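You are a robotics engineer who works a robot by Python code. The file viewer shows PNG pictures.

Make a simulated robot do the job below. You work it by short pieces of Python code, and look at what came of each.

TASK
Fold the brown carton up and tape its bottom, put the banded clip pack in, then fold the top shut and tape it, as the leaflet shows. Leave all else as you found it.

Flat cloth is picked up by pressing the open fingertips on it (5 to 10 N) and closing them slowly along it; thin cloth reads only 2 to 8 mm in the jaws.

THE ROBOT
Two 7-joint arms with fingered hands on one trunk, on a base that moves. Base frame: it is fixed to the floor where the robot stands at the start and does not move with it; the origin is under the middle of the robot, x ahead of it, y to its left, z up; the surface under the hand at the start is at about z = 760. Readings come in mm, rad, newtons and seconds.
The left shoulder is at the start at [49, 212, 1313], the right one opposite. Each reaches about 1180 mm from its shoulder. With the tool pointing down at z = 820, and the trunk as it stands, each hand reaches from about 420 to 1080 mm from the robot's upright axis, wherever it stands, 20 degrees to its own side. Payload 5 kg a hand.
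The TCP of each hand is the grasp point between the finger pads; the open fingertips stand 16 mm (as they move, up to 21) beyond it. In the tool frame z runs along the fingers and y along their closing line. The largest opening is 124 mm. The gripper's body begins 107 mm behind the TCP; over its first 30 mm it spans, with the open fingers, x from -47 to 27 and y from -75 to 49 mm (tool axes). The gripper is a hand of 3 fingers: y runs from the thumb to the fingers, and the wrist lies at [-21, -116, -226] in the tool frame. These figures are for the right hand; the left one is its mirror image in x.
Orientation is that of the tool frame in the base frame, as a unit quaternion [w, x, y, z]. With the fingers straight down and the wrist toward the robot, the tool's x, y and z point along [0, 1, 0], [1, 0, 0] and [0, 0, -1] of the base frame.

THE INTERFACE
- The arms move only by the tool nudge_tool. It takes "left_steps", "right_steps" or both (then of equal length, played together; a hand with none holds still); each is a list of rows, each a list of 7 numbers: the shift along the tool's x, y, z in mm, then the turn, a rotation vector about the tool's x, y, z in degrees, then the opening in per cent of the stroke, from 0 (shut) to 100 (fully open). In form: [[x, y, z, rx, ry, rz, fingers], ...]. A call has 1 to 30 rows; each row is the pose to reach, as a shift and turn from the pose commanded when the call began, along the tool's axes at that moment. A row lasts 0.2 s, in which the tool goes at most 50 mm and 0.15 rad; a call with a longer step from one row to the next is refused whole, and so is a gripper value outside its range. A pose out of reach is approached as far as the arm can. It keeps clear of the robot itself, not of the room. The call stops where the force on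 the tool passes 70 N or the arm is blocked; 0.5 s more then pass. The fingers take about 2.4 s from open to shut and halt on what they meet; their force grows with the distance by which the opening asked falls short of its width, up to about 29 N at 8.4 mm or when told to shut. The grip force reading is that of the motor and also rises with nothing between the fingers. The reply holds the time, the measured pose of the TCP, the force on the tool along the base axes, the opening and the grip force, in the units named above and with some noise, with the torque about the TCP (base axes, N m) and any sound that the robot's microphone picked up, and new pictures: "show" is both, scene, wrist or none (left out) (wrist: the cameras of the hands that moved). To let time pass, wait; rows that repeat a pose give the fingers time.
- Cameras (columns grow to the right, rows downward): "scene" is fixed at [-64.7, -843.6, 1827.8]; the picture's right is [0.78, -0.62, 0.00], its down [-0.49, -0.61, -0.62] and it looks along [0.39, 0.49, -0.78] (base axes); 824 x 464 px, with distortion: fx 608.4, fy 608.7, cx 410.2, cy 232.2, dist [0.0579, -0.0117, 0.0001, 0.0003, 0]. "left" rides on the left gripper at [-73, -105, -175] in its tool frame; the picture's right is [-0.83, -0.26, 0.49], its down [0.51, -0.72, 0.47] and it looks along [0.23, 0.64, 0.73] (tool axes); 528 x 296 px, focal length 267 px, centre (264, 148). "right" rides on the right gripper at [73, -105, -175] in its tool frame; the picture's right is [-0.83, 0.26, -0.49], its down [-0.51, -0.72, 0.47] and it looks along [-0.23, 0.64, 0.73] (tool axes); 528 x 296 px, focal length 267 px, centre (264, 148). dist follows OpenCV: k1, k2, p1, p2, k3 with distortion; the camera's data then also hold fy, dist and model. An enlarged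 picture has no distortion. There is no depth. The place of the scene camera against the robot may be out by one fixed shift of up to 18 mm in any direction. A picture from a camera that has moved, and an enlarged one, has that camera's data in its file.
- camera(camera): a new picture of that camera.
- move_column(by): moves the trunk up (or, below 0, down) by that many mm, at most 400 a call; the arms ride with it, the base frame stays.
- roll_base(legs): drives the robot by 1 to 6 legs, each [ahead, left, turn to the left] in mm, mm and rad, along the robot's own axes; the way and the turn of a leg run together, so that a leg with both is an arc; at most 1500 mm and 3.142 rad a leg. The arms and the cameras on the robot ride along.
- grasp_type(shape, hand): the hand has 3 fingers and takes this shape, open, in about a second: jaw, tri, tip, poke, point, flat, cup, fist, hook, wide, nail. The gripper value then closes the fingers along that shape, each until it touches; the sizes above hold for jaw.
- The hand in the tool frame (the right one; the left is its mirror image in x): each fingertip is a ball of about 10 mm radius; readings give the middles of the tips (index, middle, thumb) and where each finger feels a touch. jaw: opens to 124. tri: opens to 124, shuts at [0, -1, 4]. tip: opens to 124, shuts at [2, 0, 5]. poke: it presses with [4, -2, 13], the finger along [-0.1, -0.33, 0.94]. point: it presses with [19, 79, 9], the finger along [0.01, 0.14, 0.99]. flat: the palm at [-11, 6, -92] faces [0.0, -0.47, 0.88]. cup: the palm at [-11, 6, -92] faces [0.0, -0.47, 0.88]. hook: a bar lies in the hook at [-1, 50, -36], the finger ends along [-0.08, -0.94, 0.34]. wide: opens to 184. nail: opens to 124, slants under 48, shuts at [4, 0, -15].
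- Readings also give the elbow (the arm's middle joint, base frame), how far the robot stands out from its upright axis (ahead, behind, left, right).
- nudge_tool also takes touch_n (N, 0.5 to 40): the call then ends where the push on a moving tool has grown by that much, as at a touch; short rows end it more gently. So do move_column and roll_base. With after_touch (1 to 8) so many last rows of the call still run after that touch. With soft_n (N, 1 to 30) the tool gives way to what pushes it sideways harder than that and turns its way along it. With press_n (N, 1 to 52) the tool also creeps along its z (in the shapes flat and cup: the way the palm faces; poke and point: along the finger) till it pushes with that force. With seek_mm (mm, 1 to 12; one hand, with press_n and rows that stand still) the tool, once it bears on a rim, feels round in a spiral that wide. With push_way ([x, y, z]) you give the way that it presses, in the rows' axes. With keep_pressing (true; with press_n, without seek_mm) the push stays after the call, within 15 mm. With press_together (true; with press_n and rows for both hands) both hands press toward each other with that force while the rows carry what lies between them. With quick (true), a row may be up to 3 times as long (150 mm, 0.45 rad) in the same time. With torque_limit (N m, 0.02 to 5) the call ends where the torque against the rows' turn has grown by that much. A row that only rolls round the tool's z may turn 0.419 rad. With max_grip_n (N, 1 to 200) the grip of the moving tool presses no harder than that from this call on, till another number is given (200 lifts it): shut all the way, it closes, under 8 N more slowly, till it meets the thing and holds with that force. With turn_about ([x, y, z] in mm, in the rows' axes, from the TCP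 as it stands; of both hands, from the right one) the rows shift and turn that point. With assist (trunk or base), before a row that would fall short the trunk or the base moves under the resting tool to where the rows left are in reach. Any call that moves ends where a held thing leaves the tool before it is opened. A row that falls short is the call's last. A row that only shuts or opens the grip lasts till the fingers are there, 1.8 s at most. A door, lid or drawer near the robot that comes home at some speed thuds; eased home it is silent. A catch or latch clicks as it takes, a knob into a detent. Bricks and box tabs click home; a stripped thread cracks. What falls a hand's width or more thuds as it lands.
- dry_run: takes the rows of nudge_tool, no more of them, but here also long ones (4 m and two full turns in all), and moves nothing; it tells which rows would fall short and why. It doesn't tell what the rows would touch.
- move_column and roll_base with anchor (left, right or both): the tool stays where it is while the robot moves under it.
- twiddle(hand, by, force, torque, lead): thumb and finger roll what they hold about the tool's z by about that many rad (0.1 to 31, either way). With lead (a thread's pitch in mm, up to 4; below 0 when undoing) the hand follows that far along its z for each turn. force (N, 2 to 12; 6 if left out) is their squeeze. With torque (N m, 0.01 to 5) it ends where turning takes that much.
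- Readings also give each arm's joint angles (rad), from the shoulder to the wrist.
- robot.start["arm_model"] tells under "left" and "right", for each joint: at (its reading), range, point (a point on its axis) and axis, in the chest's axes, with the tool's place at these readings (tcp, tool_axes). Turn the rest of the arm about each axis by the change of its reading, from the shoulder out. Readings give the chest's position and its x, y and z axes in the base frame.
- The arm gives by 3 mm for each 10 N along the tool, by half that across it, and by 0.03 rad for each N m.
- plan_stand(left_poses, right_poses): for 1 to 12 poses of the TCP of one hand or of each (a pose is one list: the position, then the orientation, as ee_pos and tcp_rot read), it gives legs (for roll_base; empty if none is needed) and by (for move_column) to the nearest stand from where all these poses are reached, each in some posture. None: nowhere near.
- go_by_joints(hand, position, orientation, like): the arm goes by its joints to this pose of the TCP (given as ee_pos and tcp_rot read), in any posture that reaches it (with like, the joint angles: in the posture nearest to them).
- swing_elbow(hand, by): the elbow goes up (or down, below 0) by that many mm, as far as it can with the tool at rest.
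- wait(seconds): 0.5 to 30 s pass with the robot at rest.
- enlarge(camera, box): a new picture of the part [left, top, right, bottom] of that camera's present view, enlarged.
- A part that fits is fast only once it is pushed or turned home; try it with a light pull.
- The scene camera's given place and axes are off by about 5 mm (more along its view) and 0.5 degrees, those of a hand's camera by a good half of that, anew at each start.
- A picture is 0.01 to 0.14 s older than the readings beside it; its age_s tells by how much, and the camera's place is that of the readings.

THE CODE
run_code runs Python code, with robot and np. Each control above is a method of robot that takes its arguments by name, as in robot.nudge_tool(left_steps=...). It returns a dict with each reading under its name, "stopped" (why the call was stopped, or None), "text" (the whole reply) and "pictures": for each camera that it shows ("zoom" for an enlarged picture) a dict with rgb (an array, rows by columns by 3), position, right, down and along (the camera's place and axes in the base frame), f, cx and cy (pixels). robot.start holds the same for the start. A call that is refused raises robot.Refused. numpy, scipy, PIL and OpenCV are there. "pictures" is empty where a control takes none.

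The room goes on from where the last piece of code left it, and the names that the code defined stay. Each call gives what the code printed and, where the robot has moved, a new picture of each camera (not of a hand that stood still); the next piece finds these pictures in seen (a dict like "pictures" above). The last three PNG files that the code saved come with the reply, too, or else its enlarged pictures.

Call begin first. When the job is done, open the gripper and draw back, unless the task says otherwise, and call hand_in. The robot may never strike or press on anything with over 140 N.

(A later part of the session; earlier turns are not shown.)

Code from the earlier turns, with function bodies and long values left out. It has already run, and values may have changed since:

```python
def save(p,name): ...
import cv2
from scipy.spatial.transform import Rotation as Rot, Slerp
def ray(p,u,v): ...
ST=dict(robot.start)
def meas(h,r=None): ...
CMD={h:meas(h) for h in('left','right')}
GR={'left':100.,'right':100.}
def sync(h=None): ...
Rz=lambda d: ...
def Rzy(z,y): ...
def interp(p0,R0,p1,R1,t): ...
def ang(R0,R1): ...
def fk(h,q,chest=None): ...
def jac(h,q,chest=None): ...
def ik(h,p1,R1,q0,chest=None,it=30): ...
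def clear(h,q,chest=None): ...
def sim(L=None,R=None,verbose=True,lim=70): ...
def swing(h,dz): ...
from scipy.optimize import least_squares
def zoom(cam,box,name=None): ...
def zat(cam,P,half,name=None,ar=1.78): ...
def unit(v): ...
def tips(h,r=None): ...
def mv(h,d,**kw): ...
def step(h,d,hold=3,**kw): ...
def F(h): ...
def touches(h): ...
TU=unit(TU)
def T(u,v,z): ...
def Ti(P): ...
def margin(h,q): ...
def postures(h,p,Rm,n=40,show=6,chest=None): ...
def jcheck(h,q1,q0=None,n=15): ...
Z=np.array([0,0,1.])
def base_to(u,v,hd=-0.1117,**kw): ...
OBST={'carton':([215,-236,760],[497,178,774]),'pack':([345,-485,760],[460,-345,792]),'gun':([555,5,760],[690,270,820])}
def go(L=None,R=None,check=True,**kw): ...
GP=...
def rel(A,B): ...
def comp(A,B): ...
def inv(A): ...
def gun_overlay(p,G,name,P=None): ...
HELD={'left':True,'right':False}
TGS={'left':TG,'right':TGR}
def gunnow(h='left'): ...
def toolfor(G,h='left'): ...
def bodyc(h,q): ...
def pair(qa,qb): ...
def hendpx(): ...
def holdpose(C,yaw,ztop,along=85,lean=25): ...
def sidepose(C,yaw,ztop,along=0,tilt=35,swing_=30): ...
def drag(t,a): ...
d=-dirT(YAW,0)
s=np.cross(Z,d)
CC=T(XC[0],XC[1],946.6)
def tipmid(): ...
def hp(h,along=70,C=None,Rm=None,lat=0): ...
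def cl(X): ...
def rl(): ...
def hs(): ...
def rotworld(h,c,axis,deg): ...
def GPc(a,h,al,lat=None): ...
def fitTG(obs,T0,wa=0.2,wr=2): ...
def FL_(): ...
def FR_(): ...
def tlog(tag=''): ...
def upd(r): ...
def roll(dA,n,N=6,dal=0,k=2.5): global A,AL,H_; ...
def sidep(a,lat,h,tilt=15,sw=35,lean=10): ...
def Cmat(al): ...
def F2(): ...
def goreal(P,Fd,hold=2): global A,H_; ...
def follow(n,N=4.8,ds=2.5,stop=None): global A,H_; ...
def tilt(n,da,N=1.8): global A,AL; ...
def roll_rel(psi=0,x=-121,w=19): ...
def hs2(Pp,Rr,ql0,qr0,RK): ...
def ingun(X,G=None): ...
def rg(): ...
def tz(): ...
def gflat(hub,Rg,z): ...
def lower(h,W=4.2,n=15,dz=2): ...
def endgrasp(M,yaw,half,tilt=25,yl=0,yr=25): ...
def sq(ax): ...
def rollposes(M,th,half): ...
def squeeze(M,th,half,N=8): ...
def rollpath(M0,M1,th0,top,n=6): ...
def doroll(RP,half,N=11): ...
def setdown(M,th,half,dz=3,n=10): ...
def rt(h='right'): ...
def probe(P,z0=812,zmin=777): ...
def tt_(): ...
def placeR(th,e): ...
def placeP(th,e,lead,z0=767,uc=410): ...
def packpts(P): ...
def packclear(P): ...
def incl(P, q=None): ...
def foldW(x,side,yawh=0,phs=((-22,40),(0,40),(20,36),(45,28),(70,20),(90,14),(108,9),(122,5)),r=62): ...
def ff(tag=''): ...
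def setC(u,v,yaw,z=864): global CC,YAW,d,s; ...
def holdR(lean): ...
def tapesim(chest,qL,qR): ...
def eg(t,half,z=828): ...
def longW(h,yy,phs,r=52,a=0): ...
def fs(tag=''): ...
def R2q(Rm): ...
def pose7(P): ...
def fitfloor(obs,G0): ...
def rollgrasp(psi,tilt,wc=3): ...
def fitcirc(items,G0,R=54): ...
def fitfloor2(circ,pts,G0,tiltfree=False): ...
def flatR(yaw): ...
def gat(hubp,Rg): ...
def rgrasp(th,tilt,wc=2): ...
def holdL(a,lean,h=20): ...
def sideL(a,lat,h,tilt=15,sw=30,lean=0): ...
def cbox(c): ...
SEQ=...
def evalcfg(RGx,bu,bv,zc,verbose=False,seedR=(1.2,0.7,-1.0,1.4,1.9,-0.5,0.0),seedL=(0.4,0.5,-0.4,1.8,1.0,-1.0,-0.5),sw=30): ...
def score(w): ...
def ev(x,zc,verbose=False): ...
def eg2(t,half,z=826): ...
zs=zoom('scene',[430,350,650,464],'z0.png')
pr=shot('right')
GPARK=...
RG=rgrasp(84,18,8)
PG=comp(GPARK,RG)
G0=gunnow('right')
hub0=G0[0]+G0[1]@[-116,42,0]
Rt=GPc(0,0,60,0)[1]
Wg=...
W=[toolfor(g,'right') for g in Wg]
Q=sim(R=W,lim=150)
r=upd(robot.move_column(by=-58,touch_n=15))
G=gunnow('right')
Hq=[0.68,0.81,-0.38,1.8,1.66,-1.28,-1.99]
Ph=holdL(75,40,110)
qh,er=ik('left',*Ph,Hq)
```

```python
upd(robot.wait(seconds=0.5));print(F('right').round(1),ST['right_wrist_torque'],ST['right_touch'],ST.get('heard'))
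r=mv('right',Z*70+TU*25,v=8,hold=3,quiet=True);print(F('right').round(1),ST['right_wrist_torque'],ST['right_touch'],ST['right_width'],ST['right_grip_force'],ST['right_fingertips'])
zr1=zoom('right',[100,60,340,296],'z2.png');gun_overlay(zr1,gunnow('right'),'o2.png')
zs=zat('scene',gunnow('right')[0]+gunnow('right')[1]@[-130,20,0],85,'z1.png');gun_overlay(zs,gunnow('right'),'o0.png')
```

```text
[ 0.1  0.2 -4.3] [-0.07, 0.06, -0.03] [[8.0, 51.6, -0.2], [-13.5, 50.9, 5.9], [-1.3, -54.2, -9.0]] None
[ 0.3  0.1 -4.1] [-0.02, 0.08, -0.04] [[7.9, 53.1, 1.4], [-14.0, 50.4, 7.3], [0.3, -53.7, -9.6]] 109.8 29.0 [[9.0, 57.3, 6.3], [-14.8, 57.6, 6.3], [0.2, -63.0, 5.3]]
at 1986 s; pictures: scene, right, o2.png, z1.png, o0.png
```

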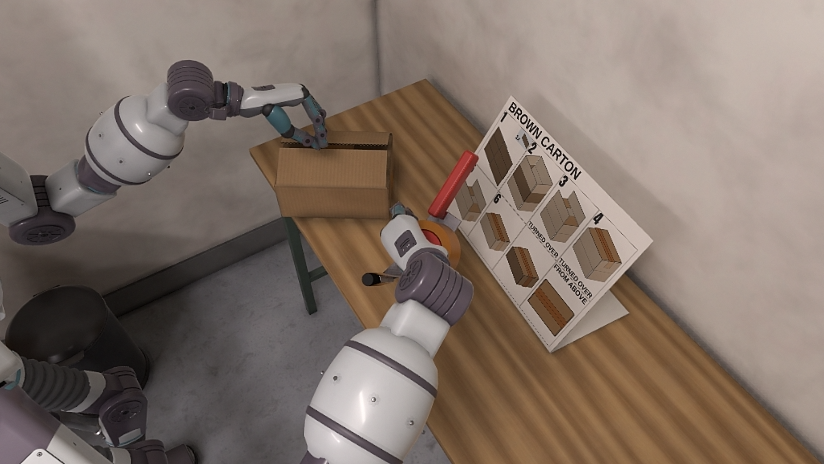

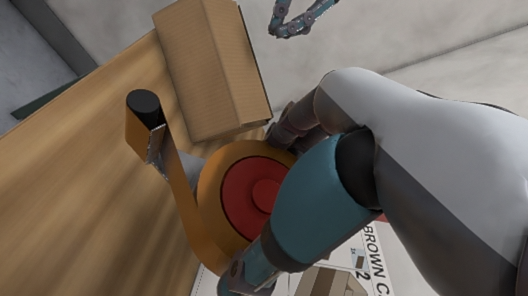

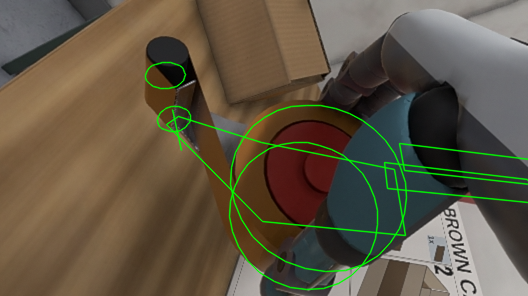

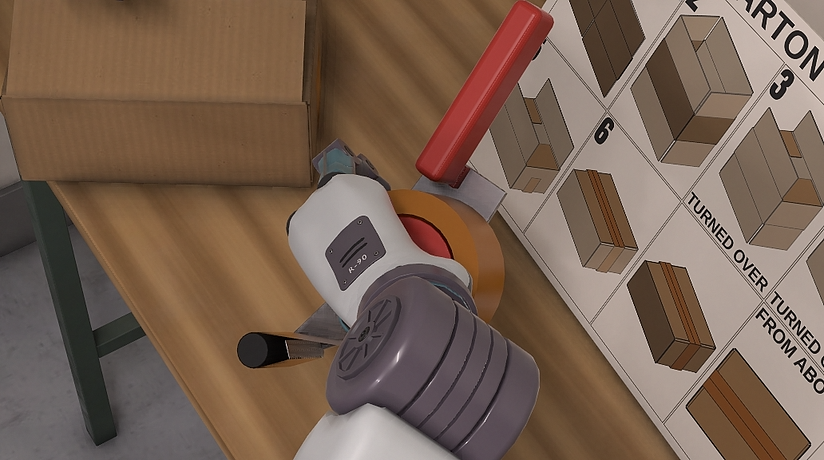

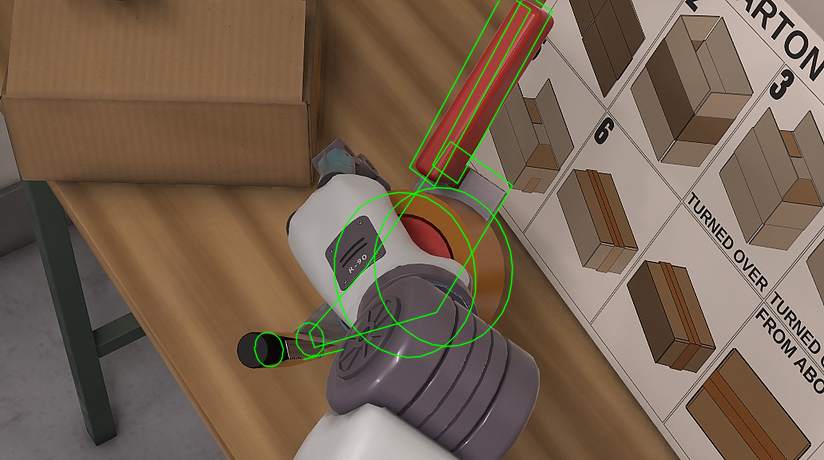

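```python
def ptrack(tag=''):
    p=zoom('right',[100,60,220,200]);im=np.asarray(p['rgb']).astype(float)
    g=im.mean(2);m=((g<62)&(np.abs(im[...,0]-im[...,2])<14)).astype('uint8')
    m=cv2.morphologyEx(m,cv2.MORPH_OPEN,np.ones((7,7),'uint8'));n,lab,st,cen=cv2.connectedComponentsWithStats(m)
    k=1+np.argmax(st[1:,4]) if n>1 else 0
    print(tag,'roller blob top-left',st[k].tolist(),ST['right_touch'],ST['right_width'],ST['right_grip_force']);return p
p=ptrack('a');save(p,'t1.png')
G0=gunnow('right');hub0=G0[0]+G0[1]@[-116,42,0];Rt=GPc(0,0,75,0)[1]
hub1=T(440,-250,1000)
W=[toolfor(gat(hub0+(hub1-hub0)*t,interp(hub0,G0[1],hub0,Rt,t)[1]),'right') for t in(.25,.5,.75,1)]
PL=(Ph[0]+Z*20,Ph[1],0);WLs=[(T(350,50,1010),interp(*CMD['left'],*Ph,.3)[1]),PL]
Q=sim(L=WLs,lim=100);Q=sim(R=W,lim=100);print(Q['right'][-1].round(2))
```

```text
a roller blob top-left [193, 62, 80, 86, 4621] [[7.9, 53.1, 1.4], [-14.0, 50.4, 7.3], [0.3, -53.7, -9.6]] 109.8 29.0
left rows 24 err 0.0 q [ 0.85  0.94 -0.5   1.93  1.77 -1.22 -1.81] elbow [ -21.  489. 1076.] {'wallL': (30, 'elbow', 13), 'carton': (57, 'tip', 0)}
right rows 12 err 0.0 q [ 0.87  0.64 -0.35  1.56  1.93 -1.45 -2.71] elbow [ -84. -587. 1000.] {'table': (75, 'roller', 0)}
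[ 0.87  0.64 -0.35  1.56  1.93 -1.45 -2.71]
at 1986 s; pictures: t1.png
```

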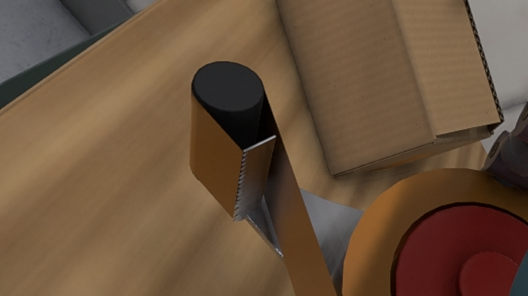

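```python
def holdL2(a,lean,h=20,sg=1,rot=0):
    t=np.radians(lean);return (CC+d*a+Z*h,Rzy(-Z*np.cos(t)-d*np.sin(t),Rz(rot)@(sg*s)))
qRs=[]
q=Q['right'][-1]
for (a,h,al),ph in SEQ[:3]:
    q,er=ik('right',*toolfor(GPc(a,h,al,0),'right'),q,it=80);qRs.append(q);print(q.round(2),er)
for sg,rot,lean in((1,0,30),(1,20,30),(1,30,35),(-1,0,30),(-1,-25,30)):
    print('---',sg,rot,lean);qs=postures('left',*holdL2(75,lean,20,sg,rot),n=20,show=2)
    print([[pair(q,qr) for qr in qRs[::2]] for q in qs[:2]])
```

```text
[ 1.13  0.22 -0.5   0.95  1.93 -1.43 -2.73] 0.033757521846010566
[ 1.1   0.29 -0.55  1.26  1.84 -1.33 -2.6 ] 0.3462376038915874
[ 0.96  0.31 -0.6   1.58  1.74 -1.18 -2.43] 0.00805298152005442
--- 1 0 30
[0.77, 0.78, -0.47, 1.79, 1.59, -1.38, -1.81] margin 0.62 elbow [ -22.  436. 1012.] env 89 body 285
[0.88, 0.89, -0.67, 1.79, -1.44, 1.24, 1.32] margin 0.72 elbow [  -7.  469. 1061.] env 55 body 321
[[(173, 'tip', 'tip'), (33, 'tip', 'roller')], [(173, 'tip', 'tip'), (33, 'tip', 'roller')]]
--- 1 20 30
[0.63, 0.7, -0.29, 1.83, 1.54, -1.31, -1.61] margin 0.69 elbow [-62. 417. 972.] env 112 body 257
[0.58, 0.55, -0.13, 1.83, -1.72, 1.48, 1.52] margin 0.53 elbow [-71. 363. 929.] env 168 body 202
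[[(173, 'tip', 'tip'), (33, 'tip', 'roller')], [(173, 'tip', 'tip'), (33, 'tip', 'roller')]]
--- 1 30 35
[0.5, 0.39, 0.05, 1.86, -1.79, 1.5, 1.5] margin 0.5 elbow [-105.  305.  889.] env 229 body 139
[0.5, 0.35, 0.09, 1.86, 1.32, -1.55, -1.65] margin 0.45 elbow [-105.  285.  881.] env 246 body 119
[[(174, 'tip', 'tip'), (34, 'tip', 'roller')], [(174, 'tip', 'tip'), (34, 'tip', 'roller')]]
--- -1 0 30
[0.47, 0.49, -0.43, 2.19, -0.13, -1.59, 1.69] margin 0.32 elbow [-122.  335.  897.] env 201 body 125
[0.76, 0.81, -0.85, 2.19, 0.06, -1.61, 2.11] margin 0.32 elbow [ -33.  440. 1009.] env 86 body 194
[[(178, 'tip', 'roller'), (37, 'tip', 'roller')], [(178, 'tip', 'roller'), (37, 'tip', 'roller')]]
--- -1 -25 30
[0.35, 0.5, -0.33, 2.21, -0.11, -1.28, 1.33] margin 0.3 elbow [-169.  347.  893.] env 194 body 115
[0.27, 0.16, -0.1, 2.21, -0.15, -1.23, 0.95] margin 0.3 elbow [-219.  207.  844.] env 320 body 22
[[(178, 'tip', 'roller'), (37, 'tip', 'roller')], [(178, 'tip', 'roller'), (37, 'tip', 'roller')]]
at 1986 s; pictures: none, as the robot has not moved
```

```python
def holdP(a,h,lean=30,rot=20,lat=0):
    t=np.radians(lean);Rm=Rz(rot)@Rzy(-Z*np.cos(t)-d*np.sin(t),s);tp=np.array(ST['left_fingertips'],float)
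    for _ in range(4):
        tw=tp@Rm.T;k=int(np.argmin(tw[:2,2]));dv=tw[k]-tw[2];ax_=unit(np.cross(dv,Z))
        Rm=Rot.from_rotvec(-ax_*np.arcsin(dv[2]/np.linalg.norm(dv))).as_matrix()@Rm
    tw=tp@Rm.T;mid=(tw[k]+tw[2])/2
    return (CC+d*a+s*lat+Z*h-mid,Rm)
def jpath(h,q1,zmin,n=8):
    q0=np.array(ST[h+'_joint angles']);out=[]
    for t in np.linspace(0,1,n+1)[1:]:
        q=q0+(np.array(q1)-q0)*t;p,Rm,_,_=fk(h,q);p=p.copy();p[2]=max(p[2],zmin) if t<1 else p[2]
        q,er=ik(h,p,Rm,q);out.append(q);c=clear(h,q);o='left' if h=='right' else 'right'
        print(q.round(2),Ti(p).round(),round(bodyc(h,q)),{k:round(x[0]) for k,x in c.items() if x[0]<100},pair(q,ST['right_joint angles']) if h=='left' else pair(ST['left_joint angles'],q))
    return out
r=go(L=(CMD['left'][0]+Z*30,None,42),hold=5,quiet=True);print(ST['left_fingertips'])
Ph=holdP(78,120);qh,er=ik('left',*Ph,[0.63,0.7,-0.29,1.83,1.54,-1.31,-1.61]);print(cl(Ph[0]+np.array(ST['left_fingertips'])@Ph[1].T))
Qp=jpath('left',qh,985)
for q in Qp:
    P=fk('left',q)[:2];r=go(L=P,v=20,w=0.08,quiet=True)
    if r['stopped']: break
print(ST['left_joint angles'],Ti(ST['left_elbow']).round(),clear('left',ST['left_joint angles'])['wallL'])
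```

```text
[[-8.6, 36.0, 5.0], [15.9, 35.6, 5.2], [0.2, -37.3, 4.3]]
[[ 68.9  35.8 120. ]
 [ 49.2  27.3 131.9]
 [ 87.1 -35.8 120. ]]
[ 0.49  0.36 -0.16  2.24  0.45 -1.25  0.4 ] [352.  17. 985.] 116 {'carton': 57} (244, 'tip', 'tip')
[ 0.54  0.42 -0.18  2.21  0.6  -1.28  0.16] [347.  21. 985.] 143 {'carton': 58} (240, 'tip', 'tip')
[ 0.58  0.48 -0.19  2.18  0.75 -1.31 -0.08] [342.  29. 985.] 170 {'carton': 59} (242, 'tip', 'tip')
[ 0.62  0.54 -0.21  2.15  0.9  -1.33 -0.32] [339.  41. 985.] 196 {'carton': 61} (250, 'tip', 'tip')
[ 0.66  0.59 -0.22  2.12  1.05 -1.34 -0.57] [337.  55. 985.] 221 {'carton': 63} (261, 'knuckle', 'knuckle')
[ 0.68  0.65 -0.24  2.08  1.19 -1.34 -0.82] [337.  69. 985.] 243 {'carton': 64} (271, 'knuckle', 'knuckle')
[ 0.7   0.71 -0.26  2.04  1.33 -1.35 -1.08] [337.  84. 985.] 264 {'carton': 66} (288, 'knuckle', 'knuckle')
[ 0.73  0.76 -0.28  2.    1.47 -1.35 -1.34] [338.  98. 990.] 283 {'wallL': 89, 'carton': 73} (303, 'tip', 'tip')
[0.787, 0.895, -0.419, 2.0, 1.552, -1.203, -1.337] [ -80.  471. 1052.] (np.float64(49.53909731480803), 'elbow')
at 1996 s; pictures: scene, left
```

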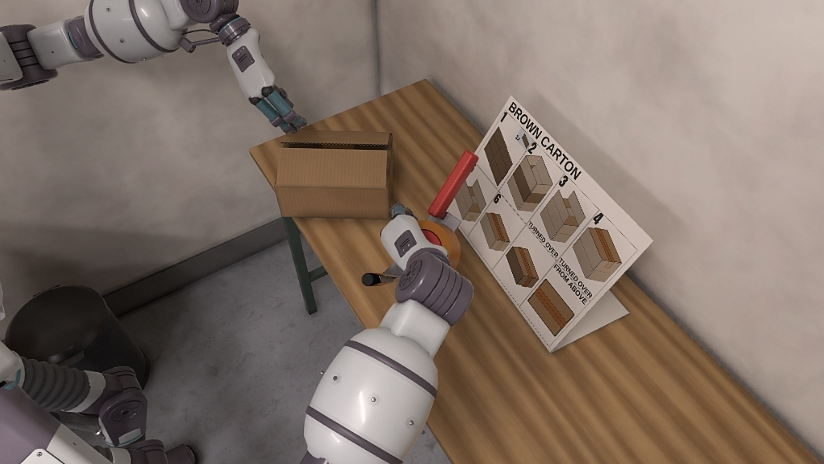

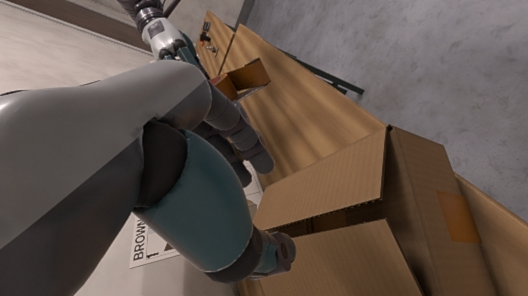

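```python
c=CMD['left'];swing('left',-65);CMD['left']=c;print(clear('left',ST['left_joint angles'])['wallL'])
for i,w_ in enumerate(W):
    r=go(R=w_,v=10,w=0.05,hold=1,quiet=True);p=ptrack(i)
    if r['stopped']: break
upd(robot.wait(seconds=4));p=ptrack('w');save(p,'t1.png');print(F('right').round(1),ST['right_joint angles'])
zs=zat('scene',gunnow('right')[0]+gunnow('right')[1]@[-130,20,0],95,'z1.png');gun_overlay(zs,gunnow('right'),'o0.png')
```

```text
left elbow [-35.2, 421.4, 988.1] [0.702, 0.716, -0.22, 1.998, 1.443, -1.403, -1.354] None
(np.float64(105.58407812263039), 'elbow')
0 roller blob top-left [195, 60, 80, 86, 4627] [[7.2, 52.8, 0.7], [-13.4, 51.3, 7.4], [0.0, -53.8, -9.4]] 110.1 29.2
1 roller blob top-left [195, 58, 80, 86, 4642] [[7.6, 53.2, 1.8], [-14.4, 51.0, 5.5], [-1.0, -54.7, -10.4]] 108.5 29.0
2 roller blob top-left [195, 56, 80, 87, 4673] [[8.1, 52.8, 1.3], [-13.9, 51.4, 6.0], [-1.4, -52.7, -10.3]] 108.5 28.5
3 roller blob top-left [196, 55, 79, 87, 4661] [[8.0, 53.4, 1.4], [-13.6, 50.7, 5.9], [-0.2, -53.2, -10.0]] 108.5 29.0
w roller blob top-left [197, 53, 80, 87, 4701] [[7.7, 53.2, 1.9], [-13.8, 51.4, 6.6], [-0.1, -53.9, -10.3]] 108.1 29.1
[ 0.   0.1 -4. ] [0.866, 0.628, -0.34, 1.566, 1.916, -1.461, -2.71]
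at 2008 s; pictures: scene, right, t1.png, z1.png, o0.png
```

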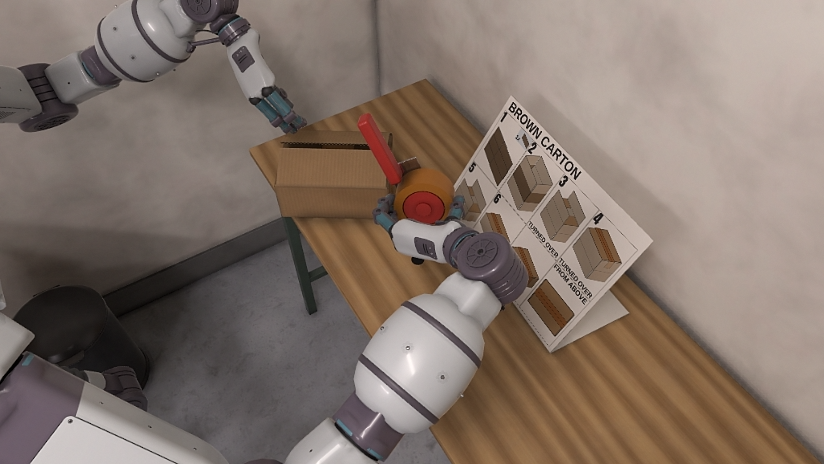

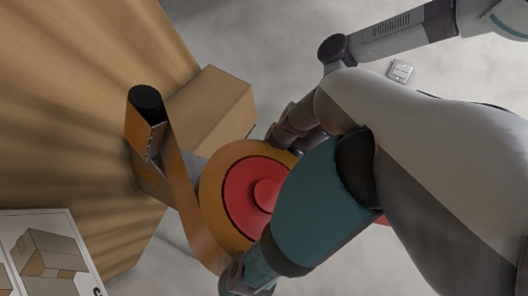

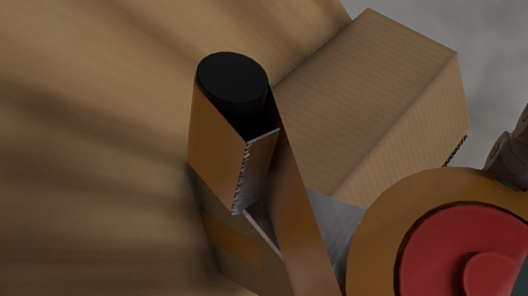

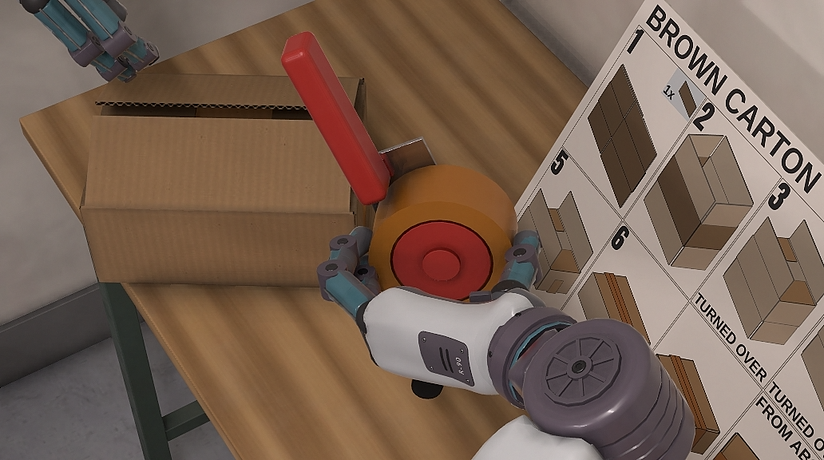

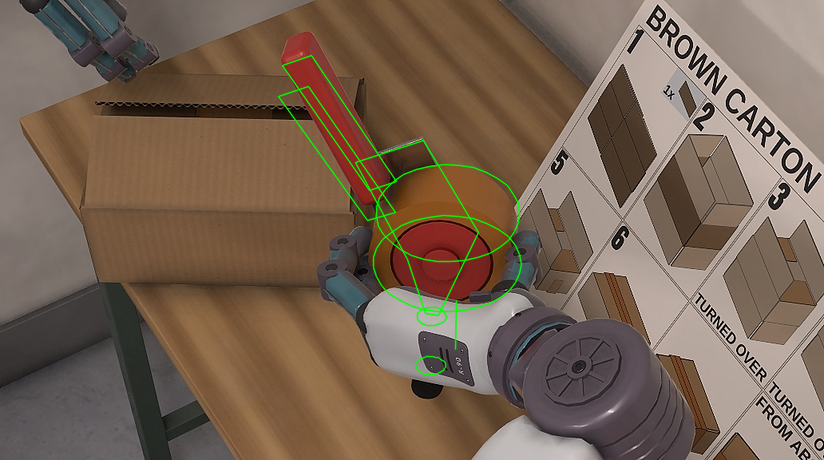

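```python
M=meas('right');zr=zoom('right',[100,60,340,296],'z2.png')
def fitTG2(obs,T0,wa=0.15,wr=2):
    a=np.array([-116,42,10.])
    def G(y): Rr=Rot.from_rotvec(y[3:]).as_matrix()@T0[1];return (T0[0]+T0[1]@a+y[:3]-Rr@a,Rr)
    def f(y):
        r=[]
        for M,p,k,u,v in obs:
            g=comp(M,G(y));o,dd=ray(p,u,v);r+=list(np.cross(dd,g[0]+g[1]@np.array(GP[k] if isinstance(k,str) else k,float)-o))
        return r+list(wa*y[:3])+list(y[3:]*wr)
    s_=least_squares(f,np.zeros(6));g=G(s_.x)
    print('roller shift',(T0[1].T@(g[0]-T0[0])).round(1),'hub',(T0[1].T@s_.x[:3]).round(1),'rot',np.degrees(T0[1].T@s_.x[3:]).round(1),'res',np.linalg.norm(s_.fun[:-6].reshape(-1,3),axis=1).round(1));return g
Tn=fitTG2([(M,zs,'hend',298,42),(M,zs,'rol',427,387),(M,zs,'face',441,258),(M,zs,'prear',424,140),(M,p,'rol',231,76),(M,p,'teeth',248,143),(M,p,'teethb',236,213)],TGS['right'])
TGS['right']=Tn;print(ingun(tips('right'),gunnow('right')).tolist(),[ingun(t,gunnow('right')).tolist() for t in touches('right')])
upd(robot.wait(seconds=3));Tq=np.array(ST['right_wrist_torque']);print(Tq,F('right'))
gun_overlay(zr,gunnow('right'),'o2.png');gun_overlay(zs,gunnow('right'),'o0.png')
for g in ((70,0),(74,0),(66,0)): print(g,evalcfg(rgrasp(*g,-2),-293,-105,1320,False,sw=30,a2=49,tl2=28))
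```

```text
roller shift [ 0.1 -0.6 26. ] hub [ 0.2 -1.4  2.2] rot [  2.1 -12.5   0.5] res [1.4 0.9 5.2 7.4 0.6 0.8 1.9]
[[-114.4, -15.1, 10.9], [-138.0, -12.8, 9.8], [-110.7, 105.3, 5.9]] [[-115.4, -9.5, 15.9], [-136.0, -5.9, 9.2], [-113.1, 98.4, 21.5]]
[-0.14  0.05 -0.03] [ 0.01 -0.12 -4.07]
(70, 0) {'e': 0.0, 'mR': 0.11, 'mL': 0.51, 'leaf': 52.0, 'wall': 77.0, 'tab': 40.0, 'box': 49.0, 'pair': 43.0, 'body': 55.0}
(74, 0) {'e': 0.0, 'mR': 0.07, 'mL': 0.51, 'leaf': 53.0, 'wall': 77.0, 'tab': 45.0, 'box': 48.0, 'pair': 43.0, 'body': 60.0}
(66, 0) {'e': 0.0, 'mR': 0.15, 'mL': 0.51, 'leaf': 50.0, 'wall': 77.0, 'tab': 36.0, 'box': 49.0, 'pair': 43.0, 'body': 50.0}
at 2011 s; pictures: scene, z2.png, o2.png, o0.png
```

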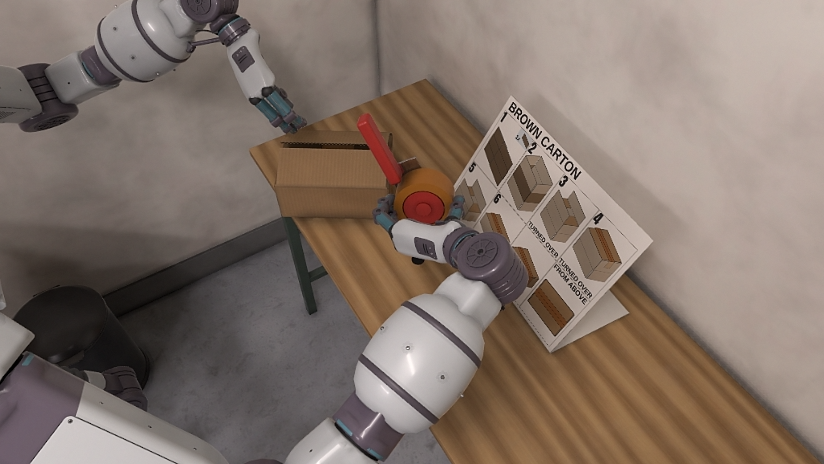

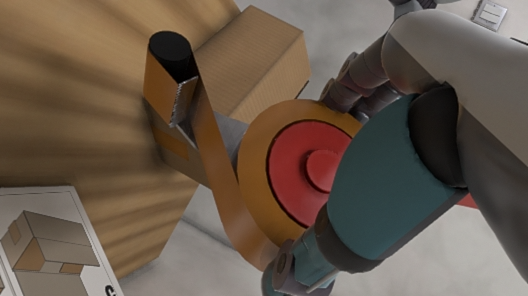

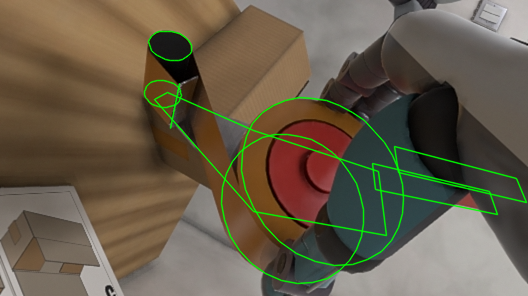

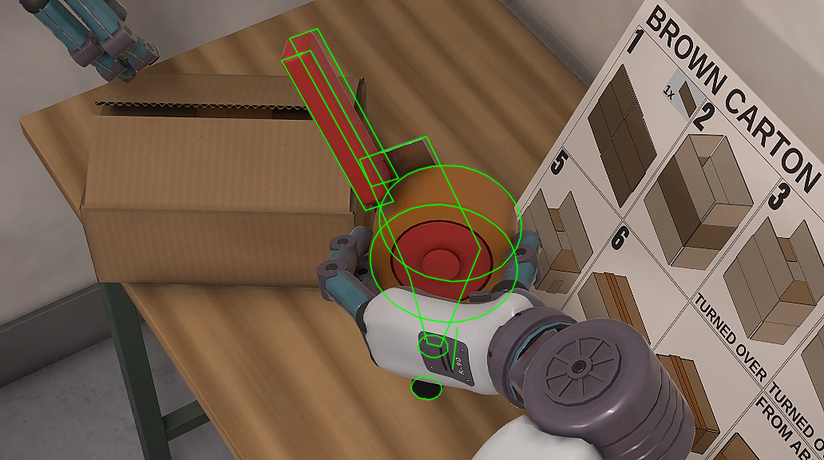

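```python
def ik_el(h,P,q,zel,it=25):
    q,er=ik(h,*P,q,it=80)
    for i in range(it):
        _,_,J=jac(h,q,None);n=np.linalg.svd(J)[2][-1];z0=fk(h,q)[2][3][2];dz=(fk(h,q+n*0.01)[2][3][2]-z0)/0.01
        if abs(zel-z0)<3 or abs(dz)<1: break
        q,er=ik(h,*P,q+n*np.clip((zel-z0)/dz,-0.15,0.15),it=30)
    return q,er
tg=TGS['right'];TGS['right']=inv(rgrasp(78,0,-2));ob=dict(OBST);OBST.clear()
for zel in (1080,1160,1240):
    q=np.array(ST['right_joint angles']);print('elbow',zel)
    for (a,h,al) in [(-133,-40,94),(-120,18,85),(0,18,85),(60,18,50),(120,18,30),(132,-55,30),(132,-55,58)]:
        q,er=ik_el('right',toolfor(GPc(a,h,al,0),'right'),q,zel);c=clear('right',q)
        print((a,h,al),q.round(2),round(er),'m',round(margin('right',q),2),'el',Ti(fk('right',q)[2][3]).round(),'body',round(bodyc('right',q)),{k:(round(x[0]),x[1]) for k,x in c.items() if x[0]<70})
TGS['right']=tg;OBST.update(ob)
```

```text
elbow 1080
(-133, -40, 94) [ 1.1  -0.25  0.59  0.83  1.14 -1.87 -2.98] 0 m 0.02 el [ 100. -218. 1004.] body 155 {'table': (46, 'roller'), 'leaf': (51, 'cam')}
(-120, 18, 85) [ 1.07 -0.38  0.61  1.14  1.02 -1.96 -2.93] 0 m 0.02 el [  77. -158. 1004.] body 132 {}
(0, 18, 85) [ 0.77 -0.38  0.24  1.48  1.25 -1.8  -2.76] 0 m 0.02 el [ -28. -148.  927.] body 27 {}
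(60, 18, 50) [ 0.53 -0.24 -0.21  1.87  1.04 -1.6  -2.98] 0 m 0.02 el [-121. -196.  871.] body -67 {}
(120, 18, 30) [ 1.33  0.47 -1.53  2.05  0.84 -0.51 -2.1 ] 0 m 0.47 el [ 124. -502. 1080.] body 219 {}
(132, -55, 30) [ 1.35  0.44 -1.69  1.96  0.64 -0.36 -1.93] 0 m 0.55 el [ 129. -490. 1078.] body 216 {'table': (31, 'roller')}
(132, -55, 58) [ 1.32  0.52 -1.6   1.83 -0.78  0.24 -0.12] 0 m 0.68 el [ 114. -523. 1080.] body 249 {'table': (31, 'roller')}
elbow 1160
(-133, -40, 94) [ 1.1  -0.25  0.59  0.83  1.14 -1.87 -2.98] 0 m 0.02 el [ 100. -218. 1004.] body 155 {'table': (46, 'roller'), 'leaf': (51, 'cam')}
(-120, 18, 85) [ 1.07 -0.38  0.61  1.14  1.02 -1.96 -2.93] 0 m 0.02 el [  77. -158. 1004.] body 132 {}
(0, 18, 85) [ 0.77 -0.38  0.24  1.48  1.25 -1.8  -2.76] 0 m 0.02 el [ -28. -148.  927.] body 27 {}
(60, 18, 50) [ 0.53 -0.24 -0.21  1.87  1.04 -1.6  -2.98] 0 m 0.02 el [-121. -196.  871.] body -67 {}
(120, 18, 30) [ 1.56  0.46 -1.77  2.05  0.6  -0.36 -1.71] 0 m 0.47 el [ 167. -496. 1160.] body 242 {}
(132, -55, 30) [ 1.58  0.39 -1.95  1.96  0.09 -0.27 -1.21] 0 m 0.55 el [ 178. -468. 1160.] body 240 {'table': (31, 'roller')}
(132, -55, 58) [ 1.56  0.48 -1.9   1.83  0.46  0.2  -1.22] 0 m 0.67 el [ 162. -508. 1160.] body 274 {'table': (31, 'roller')}
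elbow 1240
(-133, -40, 94) [ 1.1  -0.25  0.59  0.83  1.14 -1.87 -2.98] 0 m 0.02 el [ 100. -218. 1004.] body 155 {'table': (46, 'roller'), 'leaf': (51, 'cam')}
(-120, 18, 85) [ 1.07 -0.38  0.61  1.14  1.02 -1.96 -2.93] 0 m 0.02 el [  77. -158. 1004.] body 132 {}
(0, 18, 85) [ 0.77 -0.38  0.24  1.48  1.25 -1.8  -2.76] 0 m 0.02 el [ -28. -148.  927.] body 27 {}
(60, 18, 50) [ 0.53 -0.24 -0.21  1.87  1.04 -1.6  -2.98] 0 m 0.02 el [-121. -196.  871.] body -67 {}
(120, 18, 30) [ 1.76  0.4  -1.98  2.05  0.13 -0.28 -1.1 ] 0 m 0.47 el [ 198. -472. 1237.] body 253 {}
(132, -55, 30) [ 1.78  0.29 -2.18  1.96 -0.53 -0.33 -0.42] 0 m 0.38 el [ 212. -424. 1240.] body 243 {'table': (31, 'roller')}
(132, -55, 58) [ 1.78  0.38 -2.17  1.83  1.18  0.37 -1.79] 0 m 0.4 el [ 200. -468. 1241.] body 293 {'table': (31, 'roller')}
at 2011 s; pictures: none, as the robot has not moved
```

```python
tg=TGS['right'];ob=dict(OBST);OBST.clear()
for th in (78,86):
  TGS['right']=inv(rgrasp(th,0,-2))
  for zel in (1130,1200):
    q=np.array([1.5,0.3,-1.2,0.85,2.2,-1.1,-2.5]);print('th',th,'elbow',zel)
    for (a,h,al) in [(-133,-40,94),(-120,18,85),(0,18,85),(60,18,50),(120,18,25),(132,-55,25),(132,-55,58)]:
        q,er=ik_el('right',toolfor(GPc(a,h,al,0),'right'),q,zel);c=clear('right',q)
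        print((a,h,al),q.round(2),round(er),'m',round(margin('right',q),2),'el',Ti(fk('right',q)[2][3]).round(),'body',round(bodyc('right',q)),{k:(round(x[0]),x[1]) for k,x in c.items() if x[0]<70})
TGS['right']=tg;OBST.update(ob)
```

```text
th 78 elbow 1130
(-133, -40, 94) [ 1.05  0.1  -0.28  0.83  2.   -1.49 -2.98] 0 m 0.02 el [  92. -353.  982.] body 159 {'table': (46, 'roller'), 'leaf': (51, 'cam')}
(-120, 18, 85) [ 1.08  0.31 -0.65  1.14  2.25 -1.22 -2.98] 0 m 0.02 el [  88. -441. 1000.] body 196 {}
(0, 18, 85) [ 1.03  0.44 -0.89  1.48  2.38 -0.9  -2.98] 0 m 0.02 el [  56. -494.  992.] body 207 {}
(60, 18, 50) [ 1.44  0.57 -1.55  1.87  2.05 -0.31 -2.94] 0 m 0.06 el [ 128. -547. 1130.] body 281 {}
(120, 18, 25) [ 1.48  0.44 -1.71  2.06 -2.54  0.47  1.32] 0 m 0.32 el [ 157. -491. 1130.] body 229 {}
(132, -55, 25) [ 1.5   0.39 -1.88  1.97 -2.89  0.37  1.65] 0 m -0.03 el [ 166. -468. 1130.] body 226 {'table': (31, 'roller')}
(132, -55, 58) [ 1.53  0.49 -1.86  1.83 -2.84 -0.19  2.06] 0 m 0.02 el [ 157. -511. 1150.] body 272 {'table': (31, 'roller')}
th 78 elbow 1200
(-133, -40, 94) [ 1.05  0.1  -0.28  0.83  2.   -1.49 -2.98] 0 m 0.02 el [  92. -353.  982.] body 159 {'table': (46, 'roller'), 'leaf': (51, 'cam')}
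(-120, 18, 85) [ 1.08  0.31 -0.65  1.14  2.25 -1.22 -2.98] 0 m 0.02 el [  88. -441. 1000.] body 196 {}
(0, 18, 85) [ 1.03  0.44 -0.89  1.48  2.38 -0.9  -2.98] 0 m 0.02 el [  56. -494.  992.] body 207 {}
(60, 18, 50) [ 1.47  0.57 -1.58  1.87  2.1  -0.29 -2.98] 0 m 0.02 el [ 133. -547. 1140.] body 283 {}
(120, 18, 25) [ 1.66  0.41 -1.9   2.06 -2.8   0.39  1.71] 0 m 0.06 el [ 188. -475. 1198.] body 239 {}
(132, -55, 25) [ 1.47  0.4  -1.86  1.97 -2.84  0.37  1.58] 0 m 0.02 el [ 160. -471. 1120.] body 224 {'table': (31, 'roller')}
(132, -55, 58) [ 1.67  0.44 -2.04  1.83 -2.22 -0.27  1.54] 0 m 0.53 el [ 182. -491. 1201.] body 285 {'table': (31, 'roller')}
th 86 elbow 1130
(-133, -40, 94) [ 1.02 -0.01 -0.02  0.92  1.65 -1.6  -2.97] 12 m 0.03 el [  82. -312.  970.] body 139 {'table': (50, 'roller'), 'leaf': (55, 'cam')}
(-120, 18, 85) [ 1.04  0.25 -0.5   1.18  2.01 -1.29 -2.98] 0 m 0.02 el [  80. -417.  983.] body 176 {}
(0, 18, 85) [ 1.03  0.43 -0.87  1.51  2.24 -0.91 -2.98] 0 m 0.02 el [  56. -494.  992.] body 207 {}
(60, 18, 50) [ 1.44  0.57 -1.53  1.91  1.7  -0.35 -2.7 ] 0 m 0.3 el [ 129. -545. 1130.] body 276 {}
(120, 18, 25) [ 1.48  0.43 -1.71  2.08  0.52 -0.59 -1.85] 0 m 0.43 el [ 160. -483. 1130.] body 222 {}
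(132, -55, 25) [ 1.5   0.37 -1.89  1.99  0.23 -0.49 -1.58] 0 m 0.52 el [ 169. -460. 1130.] body 216 {'table': (31, 'roller')}
(132, -55, 58) [ 1.48  0.5  -1.77  1.86 -0.76  0.11 -0.16] 0 m 0.65 el [ 145. -517. 1131.] body 262 {'table': (31, 'roller')}
th 86 elbow 1200
(-133, -40, 94) [ 1.02 -0.01 -0.02  0.92  1.65 -1.6  -2.97] 12 m 0.03 el [  82. -312.  970.] body 139 {'table': (50, 'roller'), 'leaf': (55, 'cam')}
(-120, 18, 85) [ 1.04  0.25 -0.5   1.18  2.01 -1.29 -2.98] 0 m 0.02 el [  80. -417.  983.] body 176 {}
(0, 18, 85) [ 1.03  0.43 -0.87  1.51  2.24 -0.91 -2.98] 0 m 0.02 el [  56. -494.  992.] body 207 {}
(60, 18, 50) [ 1.63  0.56 -1.77  1.91  1.99 -0.17 -2.89] 0 m 0.11 el [ 159. -540. 1198.] body 291 {}
(120, 18, 25) [ 1.67  0.39 -1.9   2.08 -2.81  0.51  1.62] 0 m 0.05 el [ 192. -466. 1200.] body 226 {}
(132, -55, 25) [ 1.45  0.39 -1.83  1.99 -2.84  0.5   1.45] 0 m 0.02 el [ 157. -466. 1111.] body 214 {'table': (31, 'roller')}
(132, -55, 58) [ 1.67  0.45 -2.01  1.86 -2.13 -0.15  1.33] 0 m 0.56 el [ 181. -494. 1201.] body 280 {'table': (31, 'roller')}
at 2011 s; pictures: none, as the robot has not moved
```

```python
tg=TGS['right'];ob=dict(OBST);OBST.clear()
for th in (80,90):
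  TGS['right']=inv(rgrasp(th,0,-2))
  for zel in (1000,1060):
    q=np.array([1.2,0.25,-0.7,0.85,-1.1,1.4,0.1]);print('th',th,'elbow',zel)
    for (a,h,al) in [(-133,-40,94),(-120,18,85),(0,18,85),(60,18,55),(120,18,32),(132,-55,32),(132,-55,45),(132,-55,58)]:
        q,er=ik_el('right',toolfor(GPc(a,h,al,0),'right'),q,zel);c=clear('right',q)
        print((a,h,al),q.round(2),round(er),'m',round(margin('right',q),2),'el',Ti(fk('right',q)[2][3]).round(),'body',round(bodyc('right',q)),{k:(round(x[0]),x[1]) for k,x in c.items() if x[0]<70})
TGS['right']=tg;OBST.update(ob)
```

```text
th 80 elbow 1000
(-133, -40, 94) [ 1.1   0.2  -0.55  0.84 -0.9   1.39  0.08] 0 m 0.6 el [ 101. -393.  998.] body 182 {'table': (46, 'roller'), 'leaf': (50, 'cam')}
(-120, 18, 85) [ 1.09  0.31 -0.65  1.15 -0.91  1.22  0.15] 0 m 0.71 el [  89. -442. 1000.] body 197 {}
(0, 18, 85) [ 1.05  0.45 -0.93  1.49 -0.75  0.88  0.13] 0 m 0.85 el [  61. -500. 1000.] body 215 {}
(60, 18, 55) [ 1.05  0.48 -1.05  1.85 -1.44  0.68  0.37] 0 m 0.66 el [  53. -512. 1000.] body 219 {}
(120, 18, 32) [ 1.09  0.43 -1.26  2.05 -2.2   0.7   0.77] 0 m 0.47 el [  68. -488. 1000.] body 190 {}
(132, -55, 32) [ 1.1   0.44 -1.41  1.96 -2.26  0.53  0.79] 0 m 0.55 el [  66. -490. 1000.] body 184 {'table': (31, 'roller')}
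(132, -55, 45) [ 1.08  0.47 -1.34  1.91 -1.84  0.47  0.56] 0 m 0.6 el [  59. -503. 1000.] body 199 {'table': (31, 'roller')}
(132, -55, 58) [ 1.07  0.49 -1.28  1.84 -1.36  0.46  0.28] 0 m 0.67 el [  54. -511. 1000.] body 212 {'table': (31, 'roller')}
th 80 elbow 1060
(-133, -40, 94) [ 1.27  0.35 -1.13  0.84 -0.32  1.25 -0.13] 0 m 0.75 el [ 132. -450. 1058.] body 238 {'table': (46, 'roller'), 'leaf': (50, 'cam')}
(-120, 18, 85) [ 1.24  0.44 -1.04  1.15 -0.52  1.08 -0.03] 0 m 0.84 el [ 115. -494. 1060.] body 250 {}
(0, 18, 85) [ 1.23  0.54 -1.21  1.49 -0.42  0.78 -0.08] 0 m 0.94 el [  94. -532. 1060.] body 261 {}
(60, 18, 55) [ 1.23  0.55 -1.28  1.85 -1.26  0.51  0.3 ] 0 m 0.66 el [  90. -538. 1060.] body 263 {}
(120, 18, 32) [ 1.27  0.47 -1.45  2.05 -2.25  0.55  0.96] 0 m 0.47 el [ 111. -502. 1060.] body 214 {}
(132, -55, 32) [ 1.29  0.45 -1.62  1.96 -2.41  0.4   1.07] 0 m 0.46 el [ 115. -494. 1060.] body 210 {'table': (31, 'roller')}
(132, -55, 45) [ 1.27  0.49 -1.56  1.91 -1.84  0.29  0.69] 0 m 0.6 el [ 106. -511. 1060.] body 225 {'table': (31, 'roller')}
(132, -55, 58) [ 1.26  0.52 -1.52  1.84 -1.06  0.28  0.1 ] 0 m 0.67 el [ 100. -523. 1060.] body 241 {'table': (31, 'roller')}
th 90 elbow 1000
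(-133, -40, 94) [ 1.1   0.23 -0.58  0.9  -0.98  1.36 -0.  ] 0 m 0.63 el [ 100. -405. 1001.] body 187 {'table': (46, 'roller'), 'leaf': (46, 'cam')}
(-120, 18, 85) [ 1.08  0.31 -0.62  1.19 -1.06  1.23  0.1 ] 0 m 0.71 el [  87. -441.  998.] body 195 {}
(0, 18, 85) [ 1.05  0.45 -0.9   1.53 -0.93  0.89  0.14] 0 m 0.85 el [  61. -500. 1000.] body 215 {}
(60, 18, 55) [ 1.05  0.48 -1.05  1.89 -1.64  0.73  0.42] 0 m 0.62 el [  55. -510. 1000.] body 219 {}
(120, 18, 32) [ 1.1   0.42 -1.28  2.08 -2.36  0.79  0.78] 0 m 0.44 el [  72. -480. 1000.] body 185 {}
(132, -55, 32) [ 1.11  0.43 -1.43  1.99 -2.46  0.63  0.84] 0 m 0.4 el [  70. -483. 1000.] body 178 {'table': (31, 'roller')}
(132, -55, 45) [ 1.09  0.46 -1.34  1.95 -2.09  0.55  0.67] 0 m 0.57 el [  62. -499. 1000.] body 194 {'table': (31, 'roller')}
(132, -55, 58) [ 1.07  0.48 -1.28  1.88 -1.66  0.5   0.43] 0 m 0.63 el [  56. -509. 1001.] body 209 {'table': (31, 'roller')}
th 90 elbow 1060
(-133, -40, 94) [ 1.27  0.37 -1.1   0.9  -0.46  1.2  -0.18] 0 m 0.77 el [ 130. -460. 1060.] body 241 {'table': (46, 'roller'), 'leaf': (46, 'cam')}
(-120, 18, 85) [ 1.24  0.45 -1.    1.19 -0.68  1.06 -0.06] 0 m 0.85 el [ 113. -497. 1060.] body 251 {}
(0, 18, 85) [ 1.22  0.54 -1.17  1.53 -0.62  0.76 -0.04] 0 m 0.94 el [  92. -534. 1060.] body 262 {}
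(60, 18, 55) [ 1.23  0.55 -1.26  1.89 -1.53  0.55  0.42] 0 m 0.62 el [  92. -536. 1060.] body 260 {}
(120, 18, 32) [ 1.28  0.45 -1.46  2.08 -2.41  0.67  0.97] 0 m 0.44 el [ 115. -493. 1060.] body 208 {}
(132, -55, 32) [ 1.29  0.43 -1.63  1.99 -2.58  0.52  1.11] 0 m 0.28 el [ 119. -486. 1060.] body 204 {'table': (31, 'roller')}
(132, -55, 45) [ 1.28  0.48 -1.56  1.95 -2.18  0.39  0.89] 0 m 0.57 el [ 108. -507. 1060.] body 219 {'table': (31, 'roller')}
(132, -55, 58) [ 1.26  0.51 -1.5   1.88 -1.56  0.32  0.45] 0 m 0.63 el [ 100. -521. 1060.] body 236 {'table': (31, 'roller')}
at 2011 s; pictures: none, as the robot has not moved
```

```python
G0=gunnow('right');hub0=G0[0]+G0[1]@[-116,42,0];Rf=flatR(98)
hub1=T(400,-390,900)
W=[toolfor(gat(hub0+(hub1-hub0)*t+Z*30*np.sin(np.pi*t),interp(hub0,G0[1],hub0,Rf,t)[1]),'right') for t in(.2,.4,.6,.8,1)]+[toolfor(gat(T(400,-390,830),Rf),'right')]
Q=sim(R=W,lim=120)
r=go(R=W,v=10,w=0.05,hold=2,quiet=True);p=ptrack();M=meas('right');print(ST['right_joint angles'])
zs=zat('scene',gunnow('right')[0]+gunnow('right')[1]@[-130,20,0],85,'z1.png');gun_overlay(zs,gunnow('right'),'o0.png');gun_overlay(p,gunnow('right'),'o2.png')
```

```text
right rows 33 err 0.0 q [ 0.52  0.49 -0.13  1.9   0.47 -1.29  0.27] elbow [-191. -520.  908.] {'table': (10, 'roll', 32), 'leaf': (79, 'handle', 32)}
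 roller blob top-left [202, 44, 72, 91, 4150] [[7.2, 52.5, 2.6], [-13.8, 50.9, 5.8], [-1.2, -53.0, -8.5]] 109.5 28.5
[0.52, 0.482, -0.126, 1.904, 0.457, -1.292, 0.269]
at 2026 s; pictures: scene, right, z1.png, o0.png, o2.png
```

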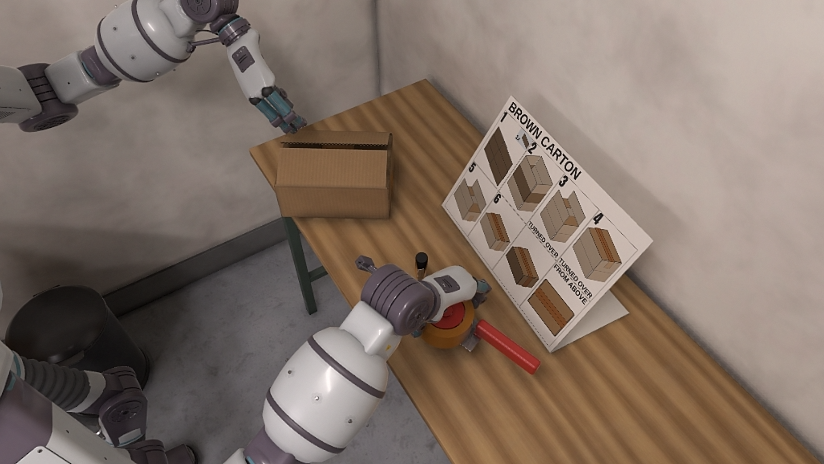

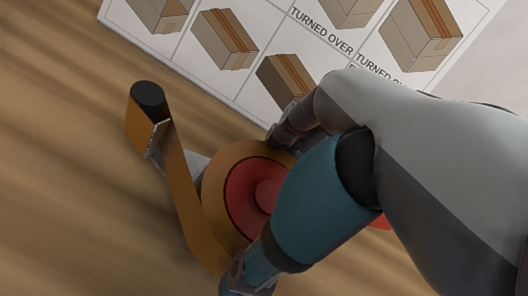

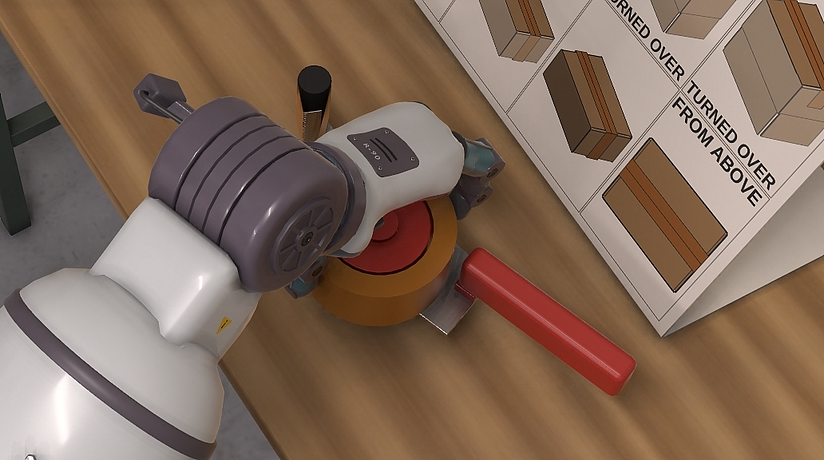

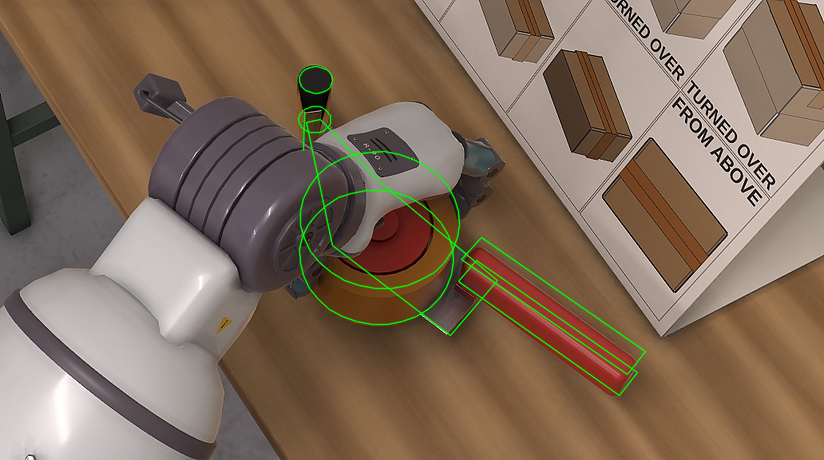

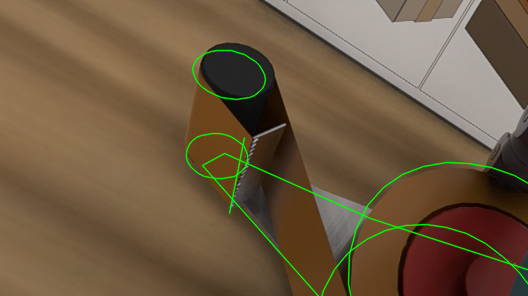

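```python
def cop():
    G=gunnow('right');p_=meas('right')[0];N_=F('right')[2]+4.2
    Tq=np.array(ST['right_wrist_torque'])-np.cross(G[0]+G[1]@[-130,33,-3]-p_,[0,0,-4.2])/1000
    c=p_+np.array([-Tq[1],Tq[0],0])*1000/max(N_,.5);c[2]=760;return N_,c,ingun(c,G)[:2]
def setflat(n=30):
    for i in range(n):
        N_,c,cg=cop();G=gunnow('right');hubp=G[0]+G[1]@[-120,30,0];print(i,'N',round(N_,1),'cop',cg if N_>1.5 else '','hub z',round(hubp[2],1))
        if N_<1.5: step('right',-Z*1.5,hold=2);continue
        off=c-hubp;off[2]=0
        if np.linalg.norm(off)<45 and N_>3.6: return True
        if np.linalg.norm(off)<45: step('right',-Z*0.6,hold=2);continue
        P=rotworld('right',c,np.cross(off,Z),0.8)
        go(R=(P[0]+Z*float(np.clip((N_-3.5)*0.3,-0.7,1)),P[1]),v=2,w=0.02,hold=3,quiet=True)
r=go(R=toolfor(gat(T(400,-390,802),Rf),'right'),v=5,hold=3,quiet=True)
ok=setflat()
if ok:
    Gp=gunnow('right');GR['right']=56.
    for g in (60,68,74): r=go(R=(None,None,g),hold=3,quiet=True)
    HELD['right']=False;print(ST.get('heard'),ST.get('right_touch'))
    r=mv('right',Z*50,v=8,quiet=True);r=mv('right',Z*110,v=20,hold=2,quiet=True)
```

```text
0 N 0.2 cop  hub z 801.9
1 N -0.7 cop  hub z 800.3
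2 N 0.1 cop  hub z 799.5
3 N 0.0 cop  hub z 796.6
4 N 0.5 cop  hub z 795.9
5 N 1.5 cop  hub z 794.2
6 N 2.6 cop [-183.7   27.5] hub z 793.6
7 N 2.2 cop [-184.5   46.9] hub z 793.8
8 N 3.6 cop [-153.7   42.8] hub z 793.4
9 N 6.7 cop [-137.6   42. ] hub z 793.3
None None
at 2049 s; pictures: scene, right
```

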